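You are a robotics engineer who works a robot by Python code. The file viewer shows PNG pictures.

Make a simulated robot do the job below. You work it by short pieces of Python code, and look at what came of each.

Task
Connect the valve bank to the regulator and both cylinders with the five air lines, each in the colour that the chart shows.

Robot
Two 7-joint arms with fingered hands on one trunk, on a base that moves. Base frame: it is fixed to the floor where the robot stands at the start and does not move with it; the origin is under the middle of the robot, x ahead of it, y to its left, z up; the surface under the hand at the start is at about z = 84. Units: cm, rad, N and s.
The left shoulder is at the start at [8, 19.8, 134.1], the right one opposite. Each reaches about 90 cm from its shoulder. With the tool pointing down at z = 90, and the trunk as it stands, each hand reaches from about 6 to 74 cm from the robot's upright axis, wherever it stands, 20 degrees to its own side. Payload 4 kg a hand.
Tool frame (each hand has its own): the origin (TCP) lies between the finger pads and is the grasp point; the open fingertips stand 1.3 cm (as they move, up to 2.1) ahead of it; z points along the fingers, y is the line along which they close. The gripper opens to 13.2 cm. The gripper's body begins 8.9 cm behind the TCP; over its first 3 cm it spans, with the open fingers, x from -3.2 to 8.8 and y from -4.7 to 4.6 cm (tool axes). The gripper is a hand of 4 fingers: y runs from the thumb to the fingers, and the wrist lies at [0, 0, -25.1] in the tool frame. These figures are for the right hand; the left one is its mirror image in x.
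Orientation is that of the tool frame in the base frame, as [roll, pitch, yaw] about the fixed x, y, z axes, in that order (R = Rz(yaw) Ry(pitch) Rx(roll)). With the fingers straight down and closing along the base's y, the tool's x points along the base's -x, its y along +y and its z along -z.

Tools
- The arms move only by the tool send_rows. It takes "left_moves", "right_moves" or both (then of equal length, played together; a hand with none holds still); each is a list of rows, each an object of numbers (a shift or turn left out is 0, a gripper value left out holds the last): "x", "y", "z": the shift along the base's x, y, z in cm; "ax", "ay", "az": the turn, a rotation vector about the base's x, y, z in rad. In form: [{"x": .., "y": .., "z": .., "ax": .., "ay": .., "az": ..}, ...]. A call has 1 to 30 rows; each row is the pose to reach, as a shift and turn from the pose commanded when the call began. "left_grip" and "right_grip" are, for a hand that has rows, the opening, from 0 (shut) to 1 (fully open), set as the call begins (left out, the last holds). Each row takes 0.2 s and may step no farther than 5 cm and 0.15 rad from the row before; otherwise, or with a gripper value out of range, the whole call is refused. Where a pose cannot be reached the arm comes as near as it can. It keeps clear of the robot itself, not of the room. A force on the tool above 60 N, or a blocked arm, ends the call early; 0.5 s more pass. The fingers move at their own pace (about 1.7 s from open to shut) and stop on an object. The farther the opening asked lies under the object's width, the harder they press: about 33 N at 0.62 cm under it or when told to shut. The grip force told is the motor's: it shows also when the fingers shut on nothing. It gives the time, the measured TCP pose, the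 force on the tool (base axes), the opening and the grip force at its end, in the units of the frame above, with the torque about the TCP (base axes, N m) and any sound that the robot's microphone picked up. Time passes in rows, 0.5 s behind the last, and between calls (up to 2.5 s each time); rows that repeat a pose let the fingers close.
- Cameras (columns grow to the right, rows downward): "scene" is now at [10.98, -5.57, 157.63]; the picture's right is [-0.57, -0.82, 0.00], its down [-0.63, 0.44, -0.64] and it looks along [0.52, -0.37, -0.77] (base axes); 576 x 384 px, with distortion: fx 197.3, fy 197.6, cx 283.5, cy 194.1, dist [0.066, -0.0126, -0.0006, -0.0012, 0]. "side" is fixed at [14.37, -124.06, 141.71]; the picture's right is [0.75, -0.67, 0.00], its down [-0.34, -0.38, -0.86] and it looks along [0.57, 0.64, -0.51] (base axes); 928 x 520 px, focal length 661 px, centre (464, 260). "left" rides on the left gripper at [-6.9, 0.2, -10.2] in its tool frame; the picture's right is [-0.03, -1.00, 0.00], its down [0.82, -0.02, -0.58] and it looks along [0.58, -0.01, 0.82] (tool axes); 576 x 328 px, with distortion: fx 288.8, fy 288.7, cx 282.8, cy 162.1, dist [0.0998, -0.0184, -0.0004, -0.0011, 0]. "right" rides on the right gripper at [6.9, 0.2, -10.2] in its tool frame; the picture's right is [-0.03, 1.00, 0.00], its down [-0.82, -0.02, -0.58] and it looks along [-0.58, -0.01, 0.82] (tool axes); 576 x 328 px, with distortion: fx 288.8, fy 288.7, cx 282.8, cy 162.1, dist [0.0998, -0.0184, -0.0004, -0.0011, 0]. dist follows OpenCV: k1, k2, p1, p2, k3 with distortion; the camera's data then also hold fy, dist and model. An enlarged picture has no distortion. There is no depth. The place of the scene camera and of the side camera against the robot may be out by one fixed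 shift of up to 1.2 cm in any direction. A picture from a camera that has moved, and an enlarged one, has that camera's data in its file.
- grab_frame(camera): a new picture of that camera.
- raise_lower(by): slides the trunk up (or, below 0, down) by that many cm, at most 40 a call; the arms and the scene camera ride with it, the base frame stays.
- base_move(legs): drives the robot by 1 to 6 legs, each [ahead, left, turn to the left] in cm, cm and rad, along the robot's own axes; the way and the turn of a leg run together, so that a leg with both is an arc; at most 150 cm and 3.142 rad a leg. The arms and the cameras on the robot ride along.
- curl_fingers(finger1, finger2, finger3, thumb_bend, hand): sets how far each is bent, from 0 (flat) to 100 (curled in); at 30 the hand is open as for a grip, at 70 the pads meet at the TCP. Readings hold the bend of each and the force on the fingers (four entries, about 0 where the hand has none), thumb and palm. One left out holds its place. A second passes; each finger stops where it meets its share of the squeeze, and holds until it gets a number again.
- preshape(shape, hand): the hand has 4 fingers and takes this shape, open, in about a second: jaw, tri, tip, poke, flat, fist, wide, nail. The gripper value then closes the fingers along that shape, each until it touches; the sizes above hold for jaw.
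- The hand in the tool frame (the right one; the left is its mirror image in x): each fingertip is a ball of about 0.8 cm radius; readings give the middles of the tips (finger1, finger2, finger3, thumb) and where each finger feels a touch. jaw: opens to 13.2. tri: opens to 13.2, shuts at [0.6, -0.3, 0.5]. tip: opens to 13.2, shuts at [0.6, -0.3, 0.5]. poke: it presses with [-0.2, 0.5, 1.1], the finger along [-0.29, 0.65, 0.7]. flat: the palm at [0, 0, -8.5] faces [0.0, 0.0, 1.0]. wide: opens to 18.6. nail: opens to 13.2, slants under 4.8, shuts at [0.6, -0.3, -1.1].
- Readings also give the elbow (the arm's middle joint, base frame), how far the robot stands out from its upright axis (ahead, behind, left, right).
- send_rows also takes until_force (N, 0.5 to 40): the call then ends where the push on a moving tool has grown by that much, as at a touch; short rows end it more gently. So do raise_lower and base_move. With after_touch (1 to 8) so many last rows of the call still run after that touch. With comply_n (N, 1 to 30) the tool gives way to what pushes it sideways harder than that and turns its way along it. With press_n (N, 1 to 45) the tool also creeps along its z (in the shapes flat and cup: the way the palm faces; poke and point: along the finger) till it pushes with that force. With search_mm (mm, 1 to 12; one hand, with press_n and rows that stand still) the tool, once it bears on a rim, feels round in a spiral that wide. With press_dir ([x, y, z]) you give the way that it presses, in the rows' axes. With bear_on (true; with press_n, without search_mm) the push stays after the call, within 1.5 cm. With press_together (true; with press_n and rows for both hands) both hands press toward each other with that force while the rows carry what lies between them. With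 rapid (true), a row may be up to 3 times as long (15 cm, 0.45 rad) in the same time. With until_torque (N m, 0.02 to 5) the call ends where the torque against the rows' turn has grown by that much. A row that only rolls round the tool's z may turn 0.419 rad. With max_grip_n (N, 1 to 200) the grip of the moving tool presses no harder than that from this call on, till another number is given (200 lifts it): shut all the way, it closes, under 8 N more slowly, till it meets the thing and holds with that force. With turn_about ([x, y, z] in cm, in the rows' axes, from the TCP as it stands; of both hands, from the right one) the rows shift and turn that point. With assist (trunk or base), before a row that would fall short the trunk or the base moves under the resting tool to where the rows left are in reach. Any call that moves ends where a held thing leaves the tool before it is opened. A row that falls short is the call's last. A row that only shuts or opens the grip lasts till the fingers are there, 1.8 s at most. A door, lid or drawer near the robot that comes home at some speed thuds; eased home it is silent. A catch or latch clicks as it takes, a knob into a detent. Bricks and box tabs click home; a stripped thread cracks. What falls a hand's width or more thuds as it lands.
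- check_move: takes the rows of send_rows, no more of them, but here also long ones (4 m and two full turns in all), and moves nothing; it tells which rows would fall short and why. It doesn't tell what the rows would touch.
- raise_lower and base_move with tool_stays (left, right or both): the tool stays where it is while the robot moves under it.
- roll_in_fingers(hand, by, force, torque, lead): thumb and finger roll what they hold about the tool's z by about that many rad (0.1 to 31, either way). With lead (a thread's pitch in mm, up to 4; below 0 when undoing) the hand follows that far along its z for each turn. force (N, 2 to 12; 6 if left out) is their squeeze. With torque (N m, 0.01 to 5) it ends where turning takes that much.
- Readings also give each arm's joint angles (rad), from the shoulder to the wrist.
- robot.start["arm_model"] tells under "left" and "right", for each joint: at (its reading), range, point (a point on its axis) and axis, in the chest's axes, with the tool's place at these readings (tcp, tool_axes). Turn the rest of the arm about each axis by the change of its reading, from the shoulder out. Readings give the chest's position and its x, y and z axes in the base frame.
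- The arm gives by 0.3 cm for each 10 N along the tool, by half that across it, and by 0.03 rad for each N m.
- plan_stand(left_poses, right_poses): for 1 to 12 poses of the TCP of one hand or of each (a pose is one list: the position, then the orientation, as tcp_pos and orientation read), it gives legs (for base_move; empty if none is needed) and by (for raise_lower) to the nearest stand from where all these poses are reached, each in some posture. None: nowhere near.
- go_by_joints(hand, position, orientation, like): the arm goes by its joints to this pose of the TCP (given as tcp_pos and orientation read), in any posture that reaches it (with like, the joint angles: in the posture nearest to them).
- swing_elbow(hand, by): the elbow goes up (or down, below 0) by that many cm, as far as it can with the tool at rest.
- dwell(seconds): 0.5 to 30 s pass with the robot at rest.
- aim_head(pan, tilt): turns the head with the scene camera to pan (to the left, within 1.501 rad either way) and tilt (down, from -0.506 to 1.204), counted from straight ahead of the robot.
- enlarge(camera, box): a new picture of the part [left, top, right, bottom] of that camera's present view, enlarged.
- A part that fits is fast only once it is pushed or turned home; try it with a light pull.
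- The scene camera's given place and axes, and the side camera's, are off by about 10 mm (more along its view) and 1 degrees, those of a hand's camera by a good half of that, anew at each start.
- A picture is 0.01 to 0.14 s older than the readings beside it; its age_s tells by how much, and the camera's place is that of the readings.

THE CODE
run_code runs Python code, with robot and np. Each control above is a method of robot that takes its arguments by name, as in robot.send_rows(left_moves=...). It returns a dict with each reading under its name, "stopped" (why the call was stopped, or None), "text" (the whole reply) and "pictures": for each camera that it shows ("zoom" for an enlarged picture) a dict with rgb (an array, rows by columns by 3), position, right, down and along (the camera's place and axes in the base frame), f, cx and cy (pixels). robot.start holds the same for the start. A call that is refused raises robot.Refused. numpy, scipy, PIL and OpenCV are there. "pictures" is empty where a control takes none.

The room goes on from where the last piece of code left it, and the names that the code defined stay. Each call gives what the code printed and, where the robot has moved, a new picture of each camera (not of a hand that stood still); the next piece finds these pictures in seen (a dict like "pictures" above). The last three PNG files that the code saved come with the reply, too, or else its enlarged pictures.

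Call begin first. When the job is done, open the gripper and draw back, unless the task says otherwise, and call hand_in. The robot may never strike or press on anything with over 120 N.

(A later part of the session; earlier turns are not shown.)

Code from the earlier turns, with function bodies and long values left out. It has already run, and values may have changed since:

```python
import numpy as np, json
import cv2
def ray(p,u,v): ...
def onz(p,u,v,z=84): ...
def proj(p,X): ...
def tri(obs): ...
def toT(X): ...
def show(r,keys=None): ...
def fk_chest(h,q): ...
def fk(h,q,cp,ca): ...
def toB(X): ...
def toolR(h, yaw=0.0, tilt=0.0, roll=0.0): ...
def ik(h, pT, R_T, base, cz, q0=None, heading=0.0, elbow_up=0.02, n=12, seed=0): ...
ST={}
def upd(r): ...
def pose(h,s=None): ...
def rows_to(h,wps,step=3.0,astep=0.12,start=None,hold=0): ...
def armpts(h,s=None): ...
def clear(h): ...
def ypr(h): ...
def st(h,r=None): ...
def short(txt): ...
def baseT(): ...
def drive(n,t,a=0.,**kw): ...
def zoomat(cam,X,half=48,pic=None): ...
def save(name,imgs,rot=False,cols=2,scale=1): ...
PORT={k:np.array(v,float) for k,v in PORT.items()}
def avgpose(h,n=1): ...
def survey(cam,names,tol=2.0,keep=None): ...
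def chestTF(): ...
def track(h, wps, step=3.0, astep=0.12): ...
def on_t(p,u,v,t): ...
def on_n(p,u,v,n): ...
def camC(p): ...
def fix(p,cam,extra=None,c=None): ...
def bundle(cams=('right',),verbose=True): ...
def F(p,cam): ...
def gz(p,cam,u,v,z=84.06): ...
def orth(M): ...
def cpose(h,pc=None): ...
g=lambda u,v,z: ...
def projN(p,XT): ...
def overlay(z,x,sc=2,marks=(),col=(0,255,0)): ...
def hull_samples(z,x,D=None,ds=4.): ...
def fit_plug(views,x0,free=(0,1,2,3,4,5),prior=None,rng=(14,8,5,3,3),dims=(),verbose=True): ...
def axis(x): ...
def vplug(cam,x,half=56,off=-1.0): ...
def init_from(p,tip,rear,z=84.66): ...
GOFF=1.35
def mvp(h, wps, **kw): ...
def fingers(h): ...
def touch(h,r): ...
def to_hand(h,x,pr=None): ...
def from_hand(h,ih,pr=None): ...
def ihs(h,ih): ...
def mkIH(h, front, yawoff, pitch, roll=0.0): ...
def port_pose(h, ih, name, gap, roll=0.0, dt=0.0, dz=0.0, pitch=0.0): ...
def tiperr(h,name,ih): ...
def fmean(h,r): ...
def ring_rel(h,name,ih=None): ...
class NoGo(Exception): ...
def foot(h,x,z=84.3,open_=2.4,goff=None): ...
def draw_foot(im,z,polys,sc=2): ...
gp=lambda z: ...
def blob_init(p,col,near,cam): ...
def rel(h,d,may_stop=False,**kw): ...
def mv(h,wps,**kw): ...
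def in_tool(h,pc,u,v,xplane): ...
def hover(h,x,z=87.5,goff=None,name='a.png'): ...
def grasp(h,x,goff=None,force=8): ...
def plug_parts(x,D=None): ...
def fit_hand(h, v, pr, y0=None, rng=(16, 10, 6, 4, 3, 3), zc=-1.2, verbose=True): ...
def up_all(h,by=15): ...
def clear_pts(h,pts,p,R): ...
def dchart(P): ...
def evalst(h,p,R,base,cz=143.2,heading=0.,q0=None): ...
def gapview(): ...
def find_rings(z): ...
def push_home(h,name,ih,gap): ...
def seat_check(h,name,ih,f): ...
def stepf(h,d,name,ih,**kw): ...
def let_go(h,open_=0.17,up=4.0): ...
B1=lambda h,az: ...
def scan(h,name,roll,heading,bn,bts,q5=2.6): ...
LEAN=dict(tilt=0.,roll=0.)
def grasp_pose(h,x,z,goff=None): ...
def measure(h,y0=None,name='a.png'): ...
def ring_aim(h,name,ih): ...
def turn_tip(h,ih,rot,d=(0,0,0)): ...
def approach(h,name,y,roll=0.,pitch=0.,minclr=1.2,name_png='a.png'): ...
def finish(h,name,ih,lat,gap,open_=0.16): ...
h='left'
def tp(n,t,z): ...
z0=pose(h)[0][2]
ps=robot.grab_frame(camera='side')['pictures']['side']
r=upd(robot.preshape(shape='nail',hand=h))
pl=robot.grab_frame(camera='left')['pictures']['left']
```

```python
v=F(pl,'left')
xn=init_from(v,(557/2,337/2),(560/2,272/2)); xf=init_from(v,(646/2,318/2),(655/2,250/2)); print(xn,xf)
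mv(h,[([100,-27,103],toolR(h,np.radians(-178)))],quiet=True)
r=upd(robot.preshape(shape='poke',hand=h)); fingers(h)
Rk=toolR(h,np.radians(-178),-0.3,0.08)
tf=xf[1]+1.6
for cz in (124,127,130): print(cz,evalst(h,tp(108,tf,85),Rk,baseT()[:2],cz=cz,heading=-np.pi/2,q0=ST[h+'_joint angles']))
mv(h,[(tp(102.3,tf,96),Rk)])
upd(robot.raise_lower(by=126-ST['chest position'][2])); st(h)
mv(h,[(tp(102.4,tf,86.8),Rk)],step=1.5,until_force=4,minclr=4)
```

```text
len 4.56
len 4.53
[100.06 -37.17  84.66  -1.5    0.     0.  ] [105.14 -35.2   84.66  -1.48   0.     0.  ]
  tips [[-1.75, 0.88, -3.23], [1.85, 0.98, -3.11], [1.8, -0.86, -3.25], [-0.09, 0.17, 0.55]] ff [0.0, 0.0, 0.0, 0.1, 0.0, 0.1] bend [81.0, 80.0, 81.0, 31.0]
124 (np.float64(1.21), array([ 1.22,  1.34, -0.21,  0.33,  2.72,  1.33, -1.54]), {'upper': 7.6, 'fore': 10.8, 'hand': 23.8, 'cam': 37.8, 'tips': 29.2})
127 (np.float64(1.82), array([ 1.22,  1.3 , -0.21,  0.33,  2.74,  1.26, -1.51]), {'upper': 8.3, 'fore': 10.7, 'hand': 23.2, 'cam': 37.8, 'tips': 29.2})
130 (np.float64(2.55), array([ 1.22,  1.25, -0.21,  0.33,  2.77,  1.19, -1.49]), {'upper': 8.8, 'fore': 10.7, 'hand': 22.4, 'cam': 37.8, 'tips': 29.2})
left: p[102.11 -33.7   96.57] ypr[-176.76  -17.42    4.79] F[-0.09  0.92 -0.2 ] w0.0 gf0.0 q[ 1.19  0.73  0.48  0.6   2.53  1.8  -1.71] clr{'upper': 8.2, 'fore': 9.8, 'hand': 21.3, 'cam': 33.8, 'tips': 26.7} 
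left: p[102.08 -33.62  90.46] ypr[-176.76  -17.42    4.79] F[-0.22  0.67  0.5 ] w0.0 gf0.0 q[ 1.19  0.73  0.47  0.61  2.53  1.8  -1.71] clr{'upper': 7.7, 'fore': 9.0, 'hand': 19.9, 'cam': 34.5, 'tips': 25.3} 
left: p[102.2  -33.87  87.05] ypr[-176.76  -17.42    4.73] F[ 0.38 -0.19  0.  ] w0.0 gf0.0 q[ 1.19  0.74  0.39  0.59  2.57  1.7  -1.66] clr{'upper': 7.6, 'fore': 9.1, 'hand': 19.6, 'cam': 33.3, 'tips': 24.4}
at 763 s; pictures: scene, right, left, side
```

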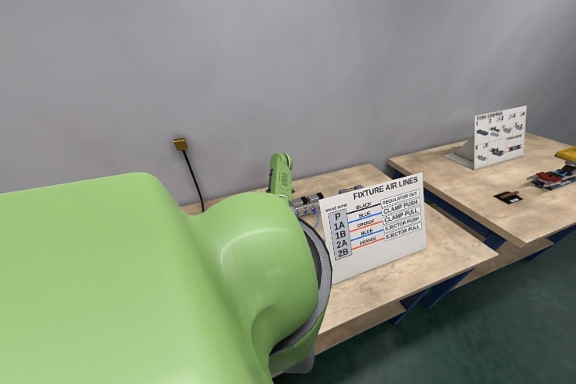

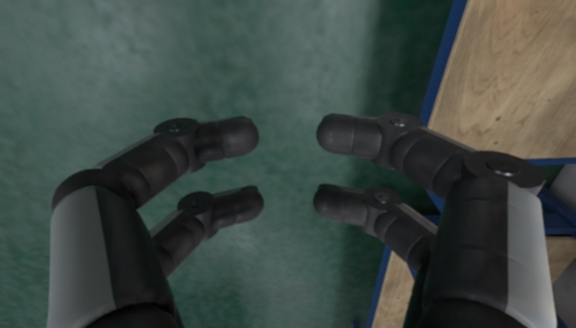

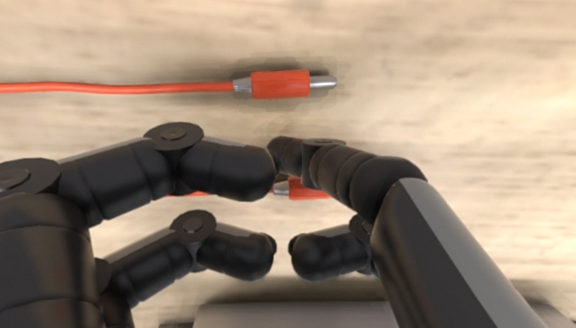

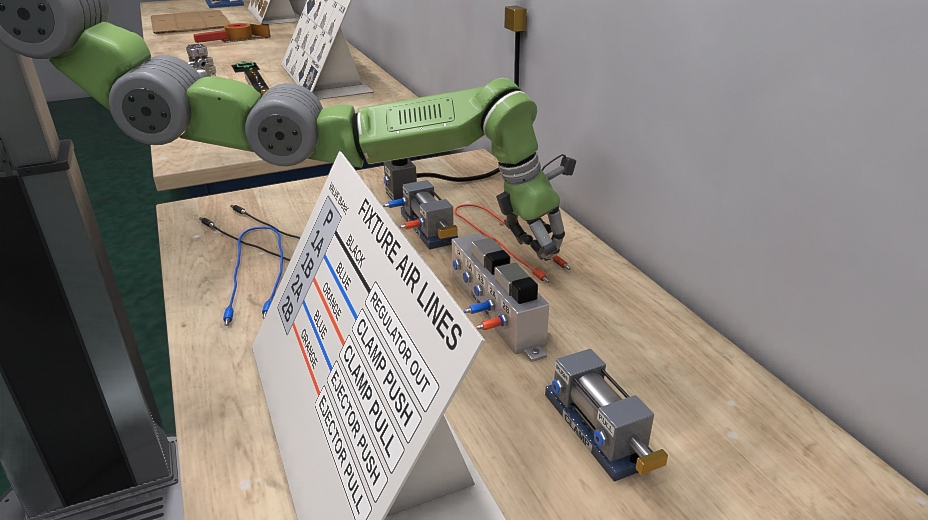

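```python
R1=Rk.copy(); a=tp(102.5,tf,85.15)
Rk=toolR(h,np.radians(-178),-0.39,0.08); b=tp(107.2,tf,85.15); c=tp(106.6,tf,88)
mvp(h,[(a,R1)],step=0.5,until_force=3,minclr=4)
mvp(h,[(b,Rk)],step=0.6,until_force=4,minclr=4)
Rk=toolR(h,np.radians(-178),-0.3,0.08)
mv(h,[(c,toolR(h,np.radians(-178),-0.39,0.08)),(tp(100,tf-1.5,91),toolR(h,np.radians(-178),-0.1,0.08))],step=1.5,minclr=4)
```

```text
left: p[102.31 -33.84  85.54] ypr[-176.07  -17.02    5.19] F[-0.15  1.11 -0.2 ] w0.0 gf0.1 q[ 1.19  0.76  0.35  0.58  2.6   1.65 -1.63] clr{'upper': 7.5, 'fore': 9.4, 'hand': 19.9, 'cam': 32.8, 'tips': 24.0} 
left: p[107.03 -33.61  85.42] ypr[-176.13  -22.12    4.67] F[-0.82  0.26 -0.7 ] w0.0 gf0.0 q[ 1.21  1.02  0.1   0.42  2.67  1.37 -1.52] clr{'upper': 7.0, 'fore': 10.1, 'hand': 22.6, 'cam': 36.2, 'tips': 27.7} 
left: p[ 99.58 -35.43  91.75] ypr[-177.85   -5.67    4.62] F[ 0.07  1.07 -0.3 ] w0.0 gf0.0 q[ 1.19  0.95  0.39  0.39  2.54  1.94 -1.78] clr{'upper': 7.1, 'fore': 9.6, 'hand': 22.4, 'cam': 34.3, 'tips': 23.4}
at 769 s; pictures: scene, left, side
```

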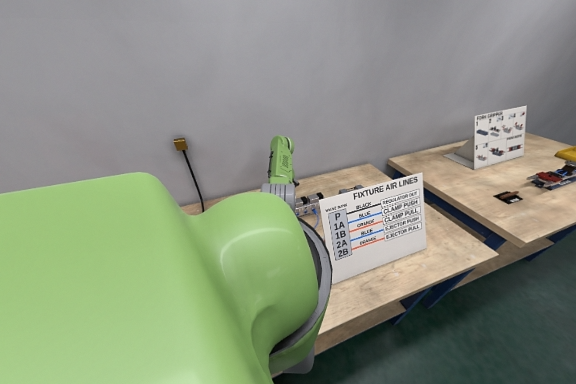

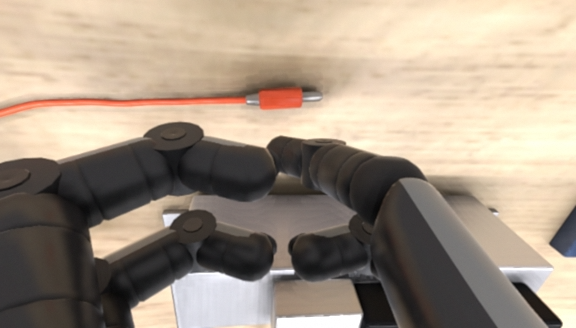

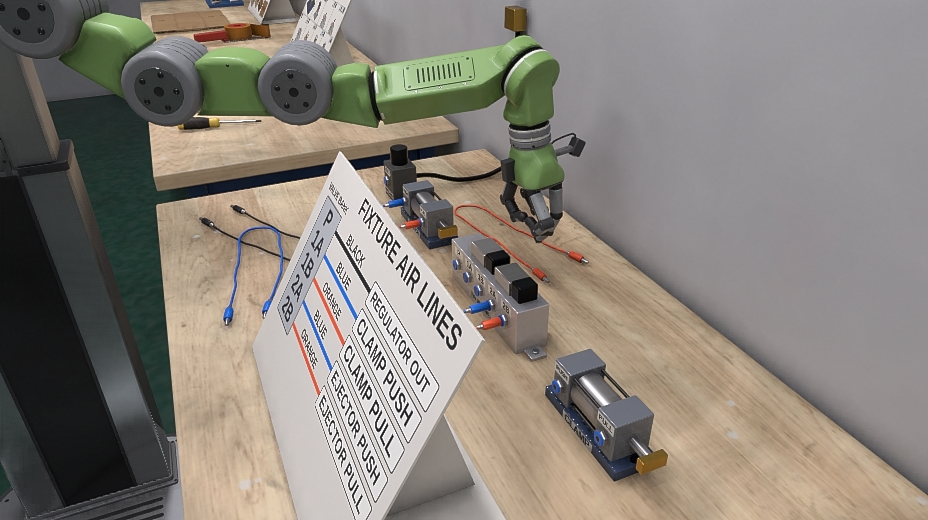

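```python
Rk=toolR(h,np.radians(-178),-0.08,0.08); tn=-35.75
mvp(h,[(tp(97.9,tn,88),Rk),(tp(97.9,tn,85.1),Rk)],step=0.8,until_force=3,minclr=4)
mvp(h,[(tp(99.65,tn,85.1),Rk)],step=0.4,until_force=3,minclr=4,hold=2)
mv(h,[(tp(99.2,tn,87),Rk),(tp(99.5,-32,92),Rk)],step=1.5,minclr=4,quiet=True)
upd(robot.raise_lower(by=6))
mv(h,[([100.7,-29,100],toolR(h,np.radians(-87)))])
r=upd(robot.preshape(shape='nail',hand=h)); fingers(h)
pl=robot.grab_frame(camera='left')['pictures']['left']
save('a.png',[pl],scale=2)
```

```text
left: p[ 97.76 -35.69  85.55] ypr[-177.39   -4.58    4.62] F[ 0.53 -0.67  0.2 ] w0.0 gf0.1 q[ 1.17  0.86  0.34  0.44  2.6   1.84 -1.71] clr{'upper': 6.4, 'fore': 8.3, 'hand': 19.8, 'cam': 30.5, 'tips': 20.3} 
left: p[ 98.69 -35.91  85.67] ypr[-177.33   -4.64    4.67] F[ 0.31 -0.63  1.9 ] w0.0 gf0.1 q[ 1.18  0.96  0.24  0.39  2.63  1.78 -1.68] clr{'upper': 6.3, 'fore': 8.7, 'hand': 20.7, 'cam': 31.4, 'tips': 21.2} STOP stopped in row 4 (left hand): the force on the tool changed by as much as was asked; the commanded pose now lies on the row's line, as far along as the tool got
Traceback (most recent call last):
  File "code113", line 3, in <module>
    mvp(h,[(tp(99.65,tn,85.1),Rk)],step=0.4,until_force=3,minclr=4,hold=2)
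    ~~~^^^^^^^^^^^^^^^^^^^^^^^^^^^^^^^^^^^^^^^^^^^^^^^^^^^^^^^^^^^^^^^^^^^
  File "code28", line 15, in mvp
    return mv(h,wps,**kw)
  File "code54", line 9, in mv
    if r is None or r['stopped']: raise NoGo(r and r['stopped'])
                                  ^^^^^^^^^^^^^^^^^^^^^^^^^^^^^^
NoGo: stopped in row 4 (left hand): the force on the tool changed by as much as was asked; the commanded pose now lies on the row's line, as far along as the tool got
at 773 s; pictures: scene, left, side
```

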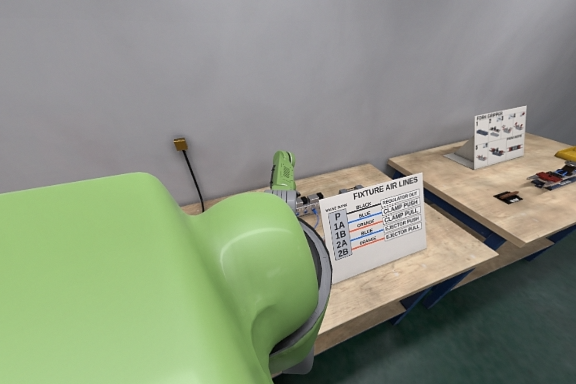

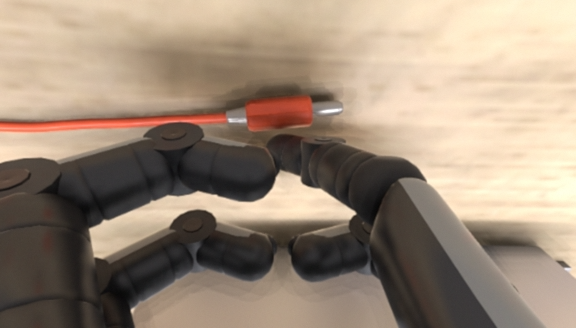

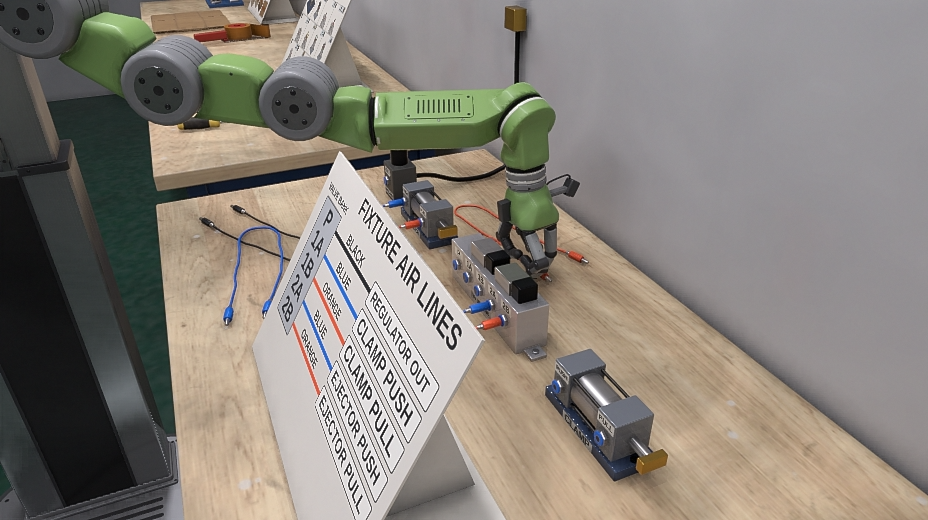

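```python
r=rel(h,(0.9,0,0.08),n=4,hold=2,until_force=6)
mv(h,[(tp(99.2,tn,87),Rk),(tp(99.5,-32,92),Rk)],step=1.5,minclr=4,quiet=True)
upd(robot.raise_lower(by=6))
mv(h,[([100.7,-29,100],toolR(h,np.radians(-87)))])
r=upd(robot.preshape(shape='nail',hand=h)); fingers(h)
pl=robot.grab_frame(camera='left')['pictures']['left']
save('a.png',[pl],scale=2)
```

```text
left: p[ 99.62 -35.87  85.52] ypr[-177.33   -4.64    4.67] F[-0.35 -0.22  0.3 ] w0.0 gf0.1 q[ 1.18  1.07  0.13  0.34  2.66  1.72 -1.66] clr{'upper': 6.5, 'fore': 9.1, 'hand': 21.5, 'cam': 32.2, 'tips': 22.2} 
left: p[100.91 -29.11  99.91] ypr[-87.02  -0.4   -0.02] F[0.   0.32 0.1 ] w0.0 gf0.0 q[ 1.27  1.21  0.09  0.4   2.42  2.09 -0.36] clr{'upper': 13.6, 'fore': 17.1, 'hand': 26.2, 'cam': 31.1, 'tips': 28.3} 
  tips [[-1.82, 7.21, 0.53], [1.76, 7.12, 0.63], [1.84, -7.19, 0.6], [-1.79, -7.29, 0.64]] ff [0.0, 0.0, 0.0, 0.1, 0.0, 0.0] bend [31.0, 31.0, 31.0, 31.0]
at 782 s; pictures: scene, right, left, side, a.png
```

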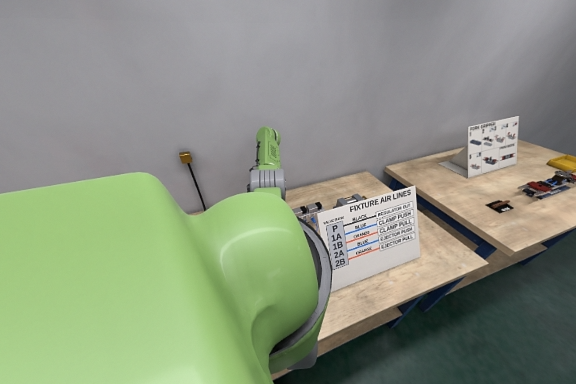

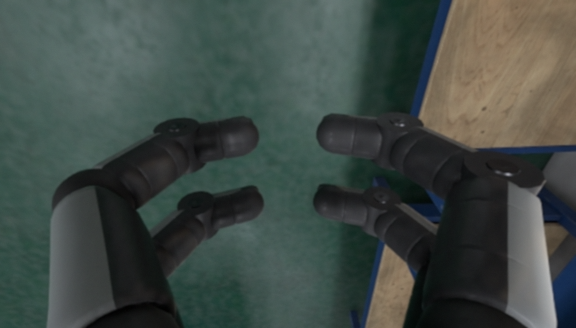

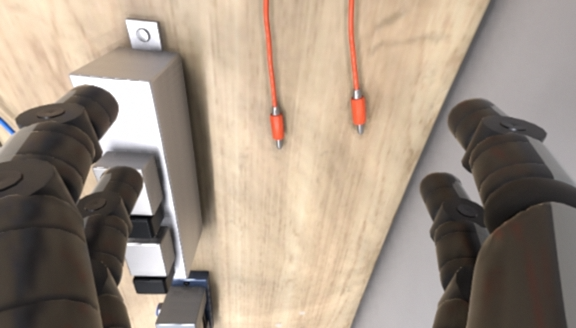

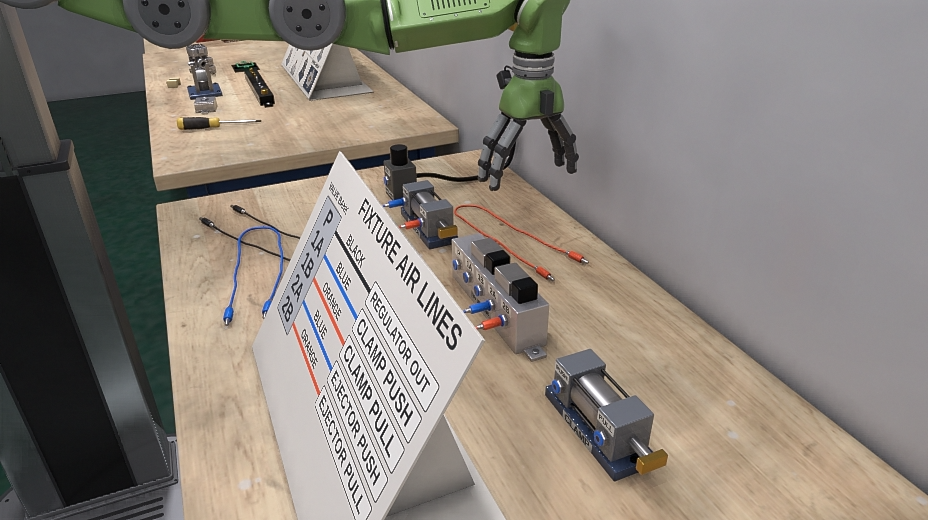

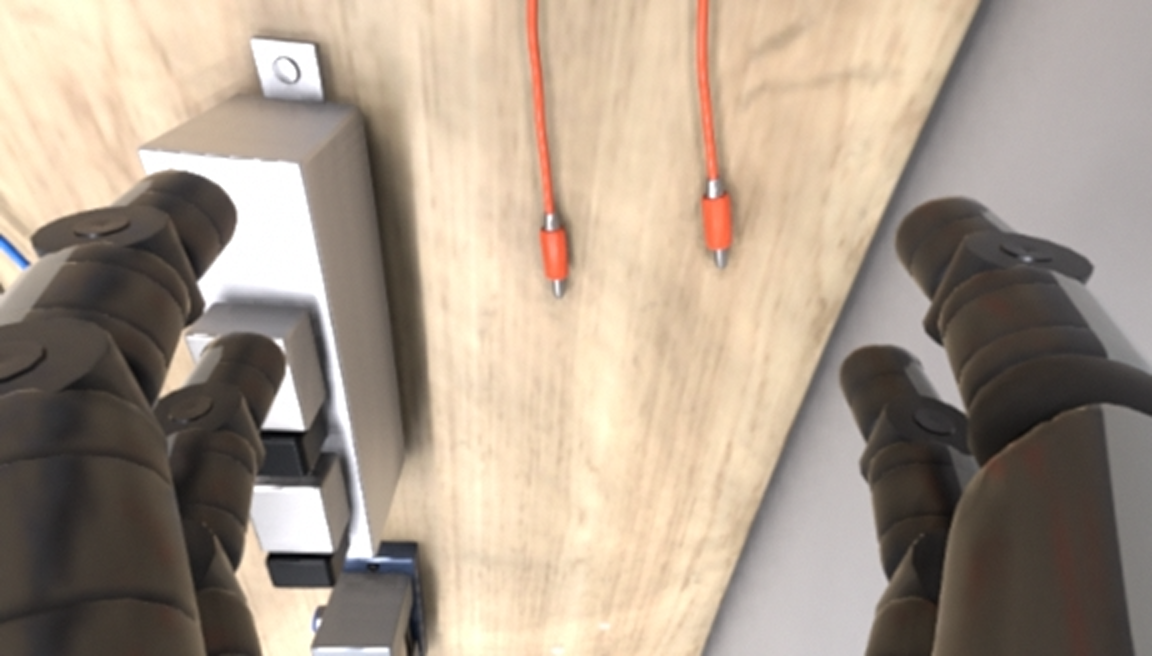

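```python
v=F(pl,'left')
x=init_from(v,(559/2,295/2),(549/2,213/2)); xf=init_from(v,(721/2,266/2),(714/2,180/2)); print(x,xf)
for tilt in (0,0.04):
  LEAN.update(tilt=tilt,roll=0.02)
  p_,R_=grasp_pose(h,x,84.0)
  for bt in (-6,-9,-12):
    for cz in (118,121,124,127):
        e,q,c=evalst(h,p_,R_,(20.6,bt),cz=cz,heading=-np.pi/2,q0=ST[h+'_joint angles'])
        if e<0.1: print('grasp',tilt,bt,cz,e,np.round(q,2),c['upper'],c['fore'])
LEAN.update(tilt=0,roll=0)
print('--- 1B')
for roll in (-0.32,-0.4):
  for tl in (0.1,0,-0.1):
    R_=toolR(h,0,tl,roll); p_=PORT['1B']-[2.6,0,0]-R_@np.array([1.8,0,-1.2])
    for bt in (0,8,16,24):
      for cz in (125,131,137,143):
        e,q,c=evalst(h,p_,R_,(20.4,bt),cz=cz,heading=-np.pi/2,q0=[0.9,0.7,0.6,0.4,2.7,1.8,1.3])
        if e<0.05 and q[4]<2.82: print(roll,tl,bt,cz,e,np.round(q,2),c['upper'],c['fore'],c['hand'],c['cam'])
```

```text
len 4.55
len 4.52
[101.07 -37.03  84.66  -1.4    0.     0.  ] [108.82 -34.83  84.66  -1.27   0.     0.  ]
grasp 0 -6 118 0.0 [ 1.24  1.17  0.31  0.05  2.55  1.84 -0.09] 4.1 9.6
grasp 0 -6 121 0.0 [ 1.24  1.23  0.17  0.05  2.6   1.73 -0.03] 4.9 9.7
grasp 0 -6 124 0.01 [ 1.24  1.38 -0.21  0.25  2.62  1.67 -0.01] 5.5 9.8
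grasp 0 -9 118 0.0 [ 1.29  1.05  0.48  0.05  2.52  1.9  -0.16] 2.5 8.9
grasp 0 -9 121 0.0 [ 1.29  1.06  0.39  0.05  2.57  1.8  -0.11] 3.0 8.8
grasp 0 -9 124 0.0 [ 1.29  1.12  0.25  0.05  2.62  1.69 -0.06] 4.1 9.0
grasp 0 -9 127 0.01 [ 1.29  1.36 -0.21  0.19  2.67  1.57 -0.01] 5.6 9.6
grasp 0 -12 118 0.0 [ 1.34  0.96  0.59  0.05  2.5   1.93 -0.23] 1.0 8.3
grasp 0 -12 121 0.0 [ 1.34  0.97  0.52  0.05  2.55  1.84 -0.18] 1.4 8.1
grasp 0 -12 124 0.0 [ 1.34  1.    0.42  0.05  2.59  1.74 -0.13] 2.3 8.2
grasp 0 -12 127 0.0 [ 1.34  1.08  0.24  0.05  2.65  1.63 -0.08] 3.8 8.6
grasp 0.04 -6 118 0.0 [ 1.26  1.1   0.4   0.05  2.58  1.85 -0.1 ] 4.4 9.9
grasp 0.04 -6 121 0.0 [ 1.26  1.14  0.3   0.05  2.63  1.75 -0.06] 5.0 9.8
grasp 0.04 -6 124 0.01 [1.26 1.28 0.04 0.05 2.69 1.6  0.  ] 6.4 10.2
grasp 0.04 -9 118 0.0 [ 1.3   1.    0.54  0.05  2.56  1.89 -0.17] 2.9 9.2
grasp 0.04 -9 121 0.0 [ 1.3   1.01  0.46  0.05  2.6   1.8  -0.13] 3.3 9.0
grasp 0.04 -9 124 0.0 [ 1.3   1.05  0.34  0.05  2.65  1.7  -0.09] 4.2 9.1
grasp 0.04 -9 127 0.0 [ 1.3   1.19  0.09  0.05  2.71  1.55 -0.03] 5.8 9.7
grasp 0.04 -12 118 0.0 [ 1.35  0.92  0.64  0.05  2.55  1.93 -0.23] 1.4 8.5
grasp 0.04 -12 121 0.0 [ 1.35  0.93  0.57  0.05  2.59  1.84 -0.19] 1.8 8.3
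grasp 0.04 -12 124 0.0 [ 1.35  0.95  0.47  0.05  2.63  1.74 -0.15] 2.5 8.3
grasp 0.04 -12 127 0.0 [ 1.35  1.02  0.33  0.05  2.68  1.63 -0.11] 3.9 8.6
--- 1B
at 782 s; pictures: none, as the robot has not moved
```

```python
out=[]
for roll in (0,0.15,0.3):
  for tl in (0.05,0,-0.1):
    R_=toolR(h,0,tl,roll); p_=PORT['CPULL']-[3.7,0,0]-R_@np.array([1.8,0,-1.2])
    best=[]
    for bt in (-20,-24,-28,-32,-36,-40,-46,-80,-88,-96,-104):
      for cz in (137,140,143):
        e,q,c=evalst(h,p_,R_,(20.4,bt),cz=cz,heading=-np.pi/2,q0=[1.2,0.7,0.6,0.4,2.5,1.8,1.3])
        if e<0.05 and cz==143: best.append((bt,min(c['upper'],c['fore'],c['hand'],c['cam']),round(q[2],2),round(q[3],2)))
    print(roll,tl,[(a,float(b),float(c),float(d)) for a,b,c,d in best])
```

```text
0 0.05 [(-24, 3.2, -0.21, 0.14), (-28, 1.8, 0.58, 0.05), (-32, 1.3, 0.83, 0.05), (-36, 0.9, 1.02, 0.05), (-40, 0.7, 1.16, 0.05), (-46, 0.6, 1.33, 0.05)]
0 0 [(-28, 2.6, 0.47, 0.05), (-32, 1.9, 0.76, 0.05), (-36, 1.5, 0.95, 0.05), (-40, 1.2, 1.1, 0.05), (-46, 1.0, 1.28, 0.05)]
0 -0.1 [(-28, 4.9, 0.03, 0.05), (-32, 3.2, 0.57, 0.05), (-36, 2.5, 0.8, 0.05), (-40, 2.1, 0.96, 0.05), (-46, 1.8, 1.15, 0.05)]
0.15 0.05 [(-28, 3.2, -0.21, 0.1), (-32, 1.6, 0.59, 0.05), (-36, 1.0, 0.84, 0.05), (-40, 0.7, 1.02, 0.05), (-46, 0.4, 1.23, 0.05)]
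0.15 0 [(-32, 2.3, 0.49, 0.05), (-36, 1.6, 0.77, 0.05), (-40, 1.2, 0.96, 0.05), (-46, 0.9, 1.17, 0.05)]
0.15 -0.1 [(-32, 4.5, 0.11, 0.05), (-36, 3.0, 0.58, 0.05), (-40, 2.3, 0.8, 0.05), (-46, 1.7, 1.03, 0.05), (-80, 1.5, 1.26, 0.05)]
0.3 0.05 [(-32, 2.6, -0.21, 0.12), (-36, 1.0, 0.58, 0.05), (-40, 0.5, 0.83, 0.05), (-46, 0.0, 1.08, 0.05), (-80, 1.0, 1.45, 0.05)]
0.3 0 [(-36, 1.8, 0.47, 0.05), (-40, 1.1, 0.75, 0.05), (-46, 0.5, 1.02, 0.05), (-80, 1.4, 1.4, 0.05)]
0.3 -0.1 [(-36, 4.7, -0.21, 0.1), (-40, 2.5, 0.55, 0.05), (-46, 1.6, 0.87, 0.05), (-80, 2.1, 1.27, 0.05)]
at 782 s; pictures: none, as the robot has not moved
```

```python
xnear=x.copy()
upd(robot.raise_lower(by=4))
mv(h,[([78,-20,103],toolR(h,np.radians(-87)))])
pl=robot.grab_frame(camera='left')['pictures']['left']; v=F(pl,'left')
def grid(v,ns,ts,z=84.1,sc=2):
    im=cv2.resize(v['rgb'],None,fx=sc,fy=sc,interpolation=cv2.INTER_CUBIC).copy()
    for n_ in ns:
        for t_ in ts:
            X=np.array([n_,t_,z])
            if (toB(X)-np.array(v['position']))@np.array(v['along'])<3: continue
            u,w=proj(v,toB(X)); u=int((u+.5)*sc); w=int((w+.5)*sc)
            if 0<u<im.shape[1] and 0<w<im.shape[0]:
                cv2.circle(im,(u,w),2,(0,130,0),-1); cv2.putText(im,'%d,%d'%(n_,t_),(u+3,w-3),0,0.36,(0,90,0),1,cv2.LINE_AA)
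    return im
save('a.png',[grid(v,range(60,100,5),range(-50,-5,5))])
```

```text
left: p[ 78.   -19.79 103.24] ypr[-87.2    0.11   0.09] F[ 0.25 -0.76  0.2 ] w13.21 gf0.1 q[ 1.32 -0.38  1.5   0.94  1.9   2.8  -0.94] clr{'upper': 21.2, 'fore': 18.4, 'hand': 12.1, 'cam': 22.1, 'tips': 14.0}
at 785 s; pictures: scene, right, left, side, a.png
```

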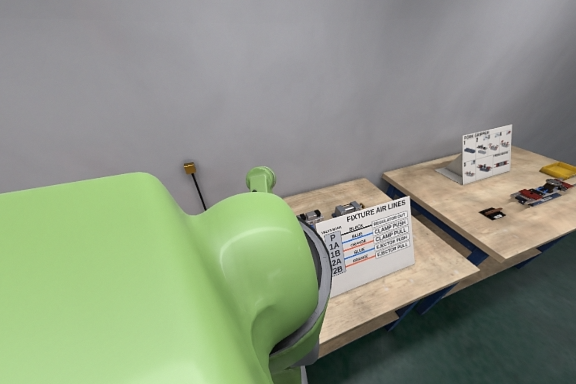

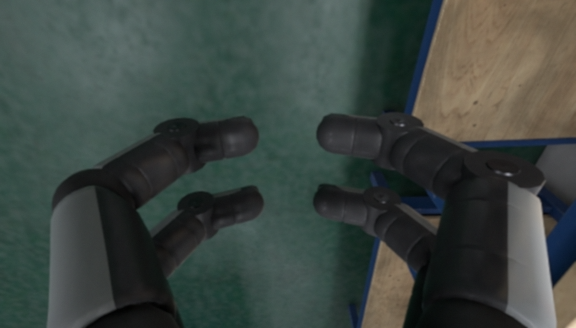

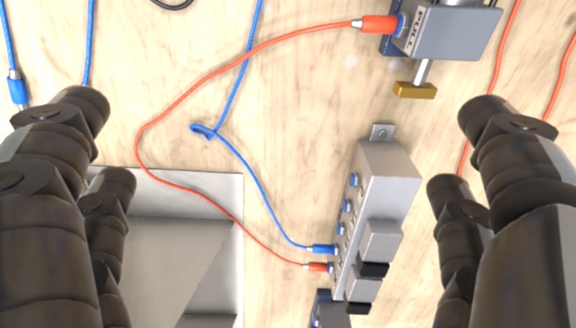

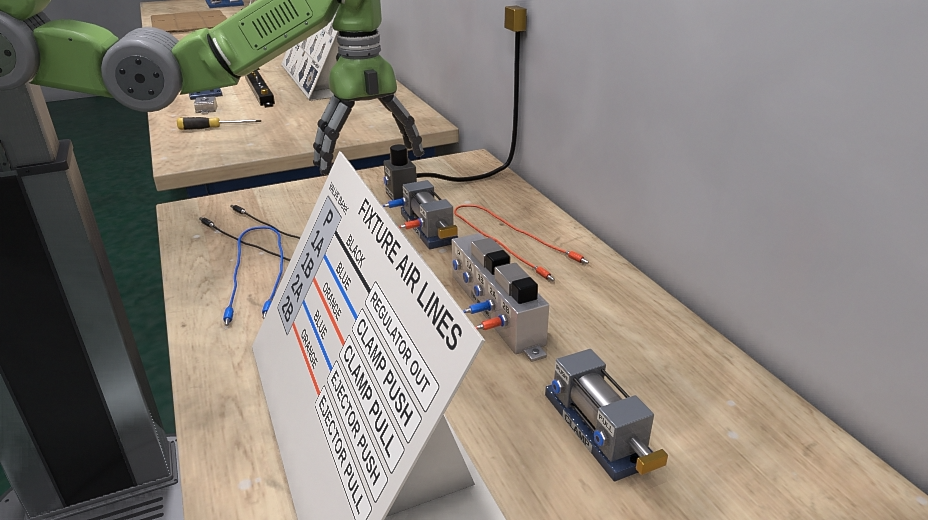

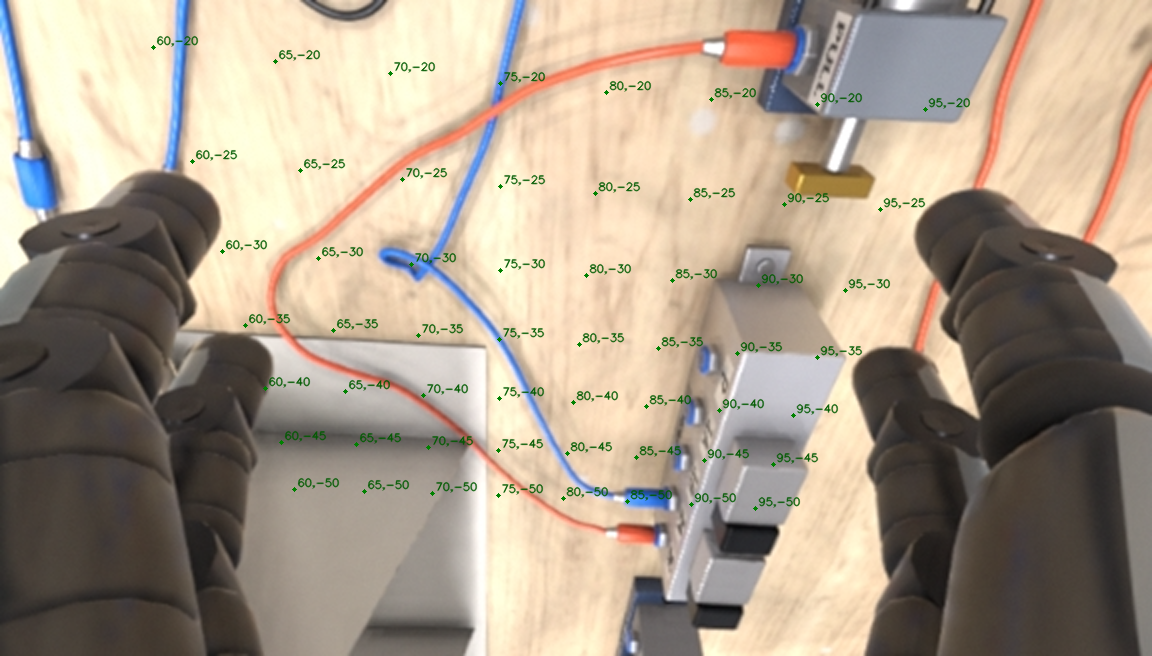

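```python
x=xnear.copy(); LEAN.update(tilt=-0.02,roll=0.02)
mv(h,[([95,-24,103],toolR(h,x[3]))],grip=0.19,hold=3,quiet=True)
drive(20.6,-8.3,-np.pi/2)
pg,Rg=grasp_pose(h,x,84.0); print(pg)
mv(h,[([pg[0],pg[1],pose(h)[0][2]-4],Rg)])
for cz in (121,123,125): print(cz,evalst(h,pg,Rg,baseT()[:2],cz=cz,heading=baseT()[2],q0=ST[h+'_joint angles']))
print(ST['chest position'])
```

```text
base [20.98 -8.13 -1.57] None
[100.56 -33.9   84.04]
left: p[100.53 -33.53  98.95] ypr[-80.61  -0.92   1.12] F[ 0.09 -0.29  0.  ] w2.33 gf0.1 q[ 1.27  1.    0.23  0.41  2.47  1.98 -0.19] clr{'upper': 10.5, 'fore': 14.3, 'hand': 25.1, 'cam': 28.2, 'tips': 27.2} 
121 (np.float64(0.0), array([ 1.27,  1.08,  0.37,  0.05,  2.55,  1.81, -0.09]), {'upper': 3.3, 'fore': 9.0, 'hand': 22.4, 'cam': 26.3, 'tips': 23.1})
123 (np.float64(0.0), array([ 1.27,  1.12,  0.28,  0.05,  2.58,  1.74, -0.06]), {'upper': 4.0, 'fore': 9.1, 'hand': 22.4, 'cam': 26.3, 'tips': 23.1})
125 (np.float64(0.0), array([ 1.27,  1.21,  0.12,  0.05,  2.62,  1.64, -0.02]), {'upper': 5.1, 'fore': 9.4, 'hand': 22.4, 'cam': 26.3, 'tips': 23.1})
[17.76, -14.25, 137.68]
at 791 s; pictures: scene, right, left, side
```

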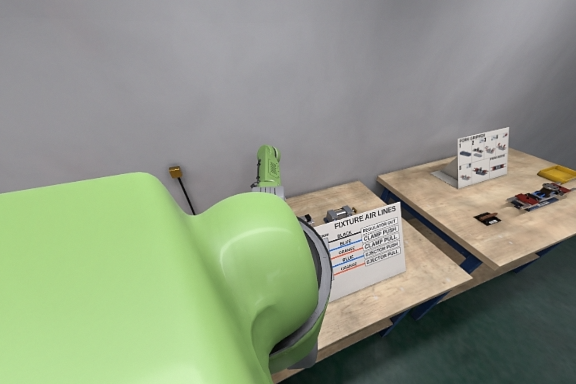

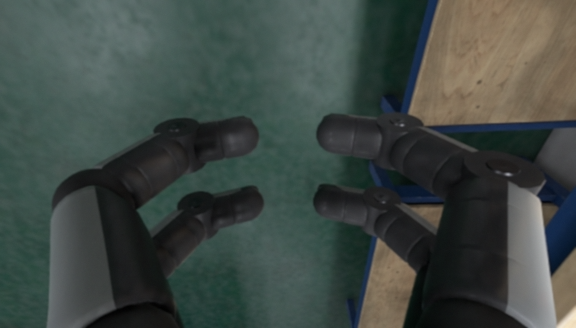

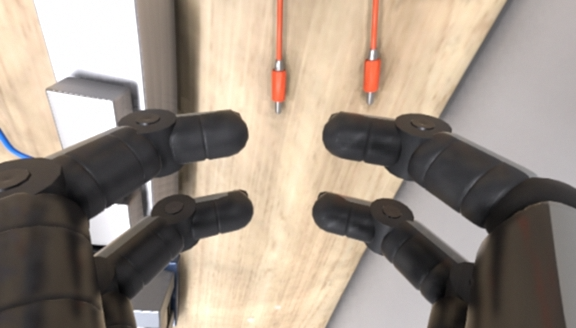

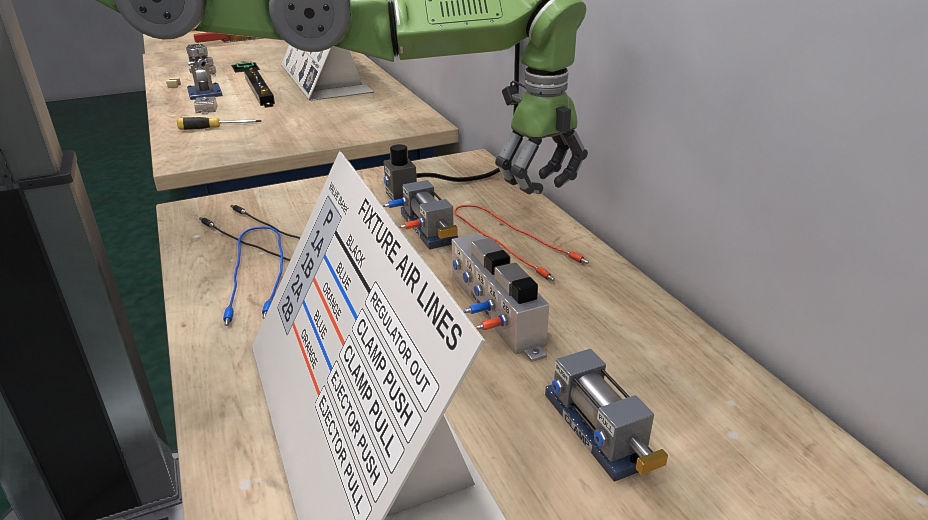

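```python
r=upd(robot.raise_lower(by=-9,until_force=5)); st(h,r)
r=upd(robot.raise_lower(by=124.3-ST['chest position'][2],tool_stays=h)); st(h,r)
r=upd(robot.swing_elbow(hand=h,by=6)); st(h,r)
x=hover(h,x); st(h); print(ST['chest position'])
```

```text
left: p[100.46 -33.61  90.  ] ypr[-80.55  -0.86   0.95] F[ 0.22 -0.35 -0.5 ] w2.33 gf0.1 q[ 1.27  1.    0.19  0.43  2.47  1.98 -0.19] clr{'upper': 4.7, 'fore': 9.6, 'hand': 24.8, 'cam': 29.1, 'tips': 23.9} 
left: p[100.42 -33.61  89.97] ypr[-80.55  -0.86   0.95] F[-0.38  0.51 -0.2 ] w2.33 gf0.1 q[ 1.27  0.98  0.3   0.45  2.39  2.12 -0.27] clr{'upper': 3.3, 'fore': 9.3, 'hand': 24.8, 'cam': 29.1, 'tips': 23.9} 
left: p[100.37 -33.51  89.78] ypr[-80.43  -0.92   0.95] F[-1.07  0.7  -0.7 ] w2.33 gf0.0 q[ 1.27  1.    0.44  0.14  2.51  1.9  -0.15] clr{'upper': 5.6, 'fore': 10.0, 'hand': 24.7, 'cam': 29.0, 'tips': 23.8} 
fit [101.02 -37.02  84.66] [-80.67   0.     0.  ] n 113 med 0.18 {}
left: p[100.71 -33.94  87.49] ypr[-80.03  -1.03   1.07] F[ 1.39 -0.07 -0.6 ] w2.33 gf0.1 q[ 1.27  1.04  0.3   0.19  2.53  1.85 -0.11] clr{'upper': 4.7, 'fore': 9.6, 'hand': 23.9, 'cam': 27.9, 'tips': 23.6} 
[17.76, -14.27, 126.02]
at 802 s; pictures: scene, right, left, side, a.png
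```

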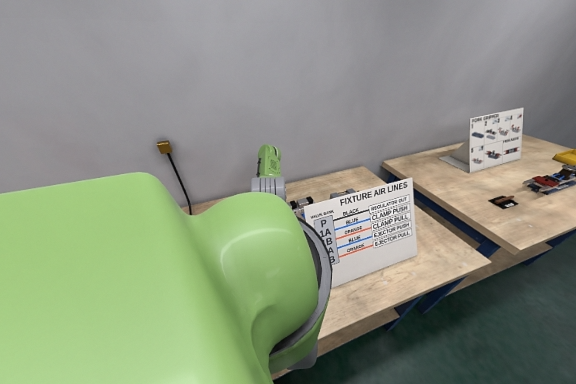

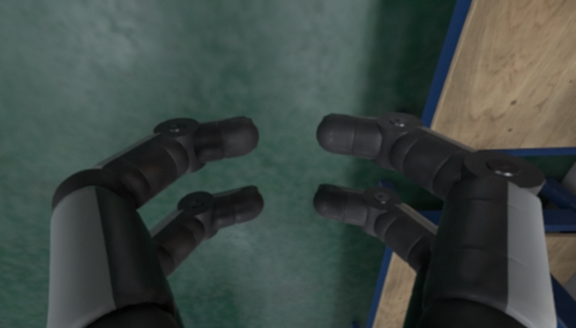

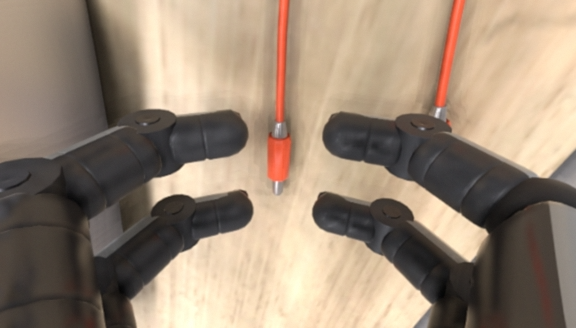

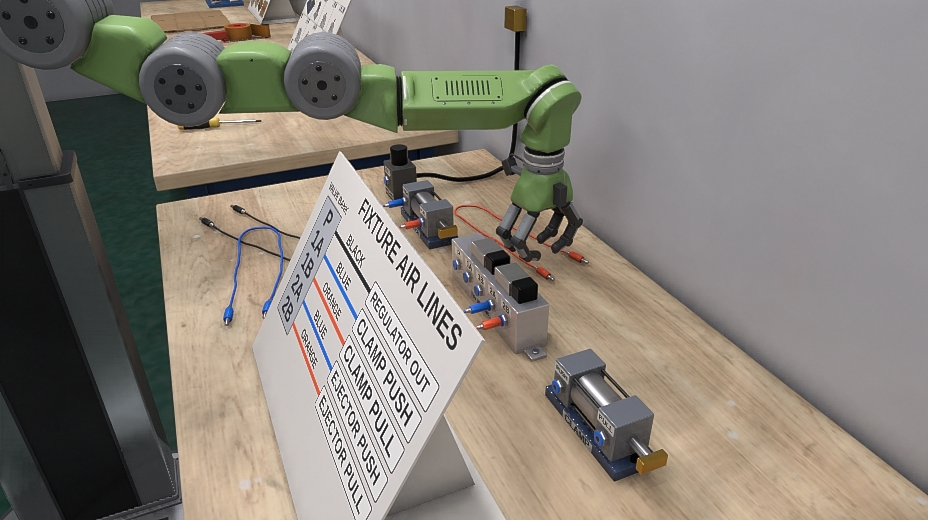

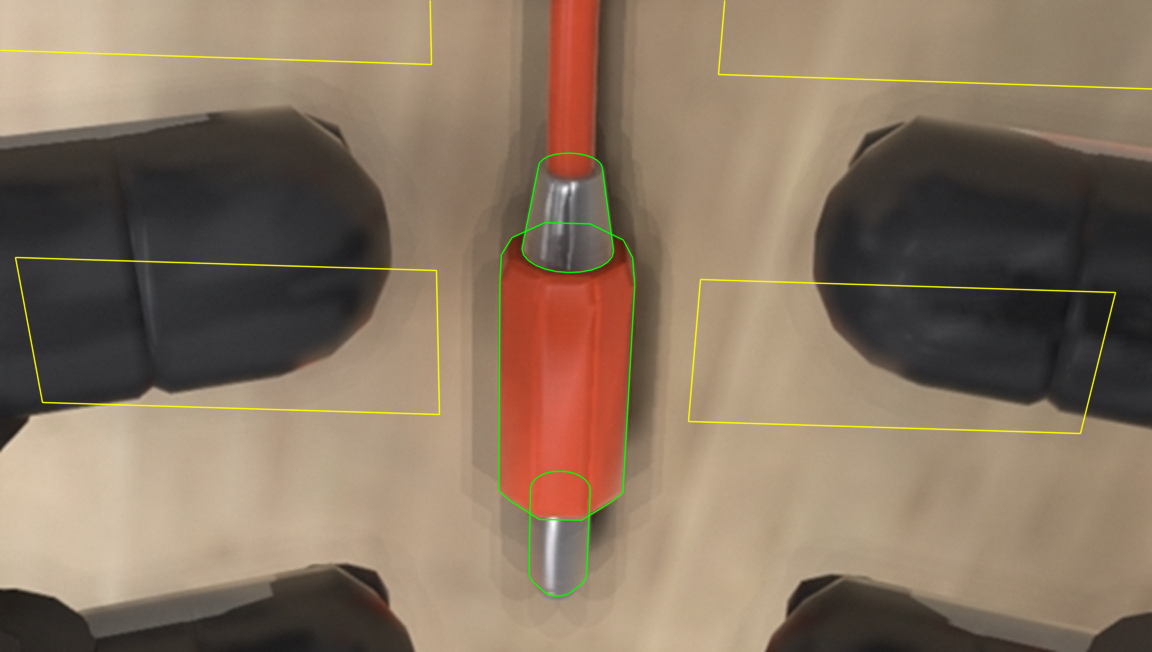

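```python
r=upd(robot.raise_lower(by=-1.6,until_force=5)); st(h,r)
x=grasp(h,x); st(h)
ih,y,im=measure(h,[GOFF,0,0,0.1,0])
```

```text
left: p[100.63 -33.92  85.86] ypr[-80.03  -1.09   0.95] F[ 0.35 -0.1   0.3 ] w2.33 gf0.1 q[ 1.27  1.04  0.26  0.24  2.52  1.87 -0.12] clr{'upper': 3.8, 'fore': 9.4, 'hand': 23.2, 'cam': 27.1, 'tips': 23.3} 
fit [101.   -37.02  84.66] [-80.69   0.     0.  ] n 114 med 0.49 {}
last correction [ 0.12  0.02 -0.31]
left: p[100.73 -33.87  83.69] ypr[-80.84  -0.92   1.12] F[-0.32  0.    2.5 ] w2.48 gf0.1 q[ 1.27  1.06  0.17  0.31  2.54  1.84 -0.12] clr{'upper': 3.1, 'fore': 9.3, 'hand': 22.5, 'cam': 26.4, 'tips': 23.3} STOP stopped in row 10 (left hand): the force on the tool changed by as much as was asked; the commanded pose now lies on the row's line, as far along as the tool got
touch z 83.69
  tips [[-1.71, 2.04, -1.04], [1.87, 2.05, -1.08], [1.81, -1.96, -1.14], [-1.89, -2.07, -1.08]] ff [0.0, 1.6, 0.0, 0.0, 0.0, 0.0] bend [68.0, 68.0, 68.0, 52.0]
left: p[100.73 -33.88  83.71] ypr[-80.78  -1.03   1.18] F[0.26 0.82 3.5 ] w0.2 gf8.1 q[ 1.27  1.06  0.16  0.31  2.53  1.84 -0.12] clr{'upper': 3.0, 'fore': 9.2, 'hand': 22.5, 'cam': 26.4, 'tips': 23.3} 
  tips [[-1.77, 0.63, -1.01], [1.88, 1.24, -1.14], [1.8, -1.04, -1.07], [-1.96, -0.75, -0.98]] ff [0.3, 6.3, 6.3, 0.0, 2.7, 0.0] bend [75.0, 73.0, 73.0, 61.0]
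   ['left_touch: [-, [1.94, 0.68, -1.13], [1.81, -0.49, -1.11], [-1.4, -0.44, -0.18]]']
left: p[100.45 -33.8   86.  ] ypr[-80.78  -0.92   1.24] F[-0.06  0.19  0.3 ] w0.09 gf15.8 q[ 1.27  1.    0.29  0.32  2.49  1.94 -0.17] clr{'upper': 3.2, 'fore': 9.1, 'hand': 23.0, 'cam': 27.1, 'tips': 23.1} 
  tips [[-1.81, 0.6, -1.09], [1.88, 1.24, -1.14], [1.8, -0.95, -1.19], [-1.96, -0.75, -0.98]] ff [0.0, 13.5, 13.2, 0.0, 0.0, 0.0] bend [76.0, 73.0, 74.0, 61.0]
   ['left_touch: [-, [1.92, 0.62, -1.2], [1.83, -0.5, -1.27], -]']
left: p[100.45 -33.8   86.  ] ypr[-80.78  -0.92   1.24] F[-0.06  0.19  0.3 ] w0.09 gf15.8 q[ 1.27  1.    0.29  0.32  2.49  1.94 -0.17] clr{'upper': 3.2, 'fore': 9.1, 'hand': 23.0, 'cam': 27.1, 'tips': 23.1} 
in hand: front [ 2.95 -0.02 -1.24] tip [ 4.14  0.02 -1.29] yawoff -1.7 pitch 2.1 n 103 med 0.48
at 813 s; pictures: scene, right, left, side, a.png
```

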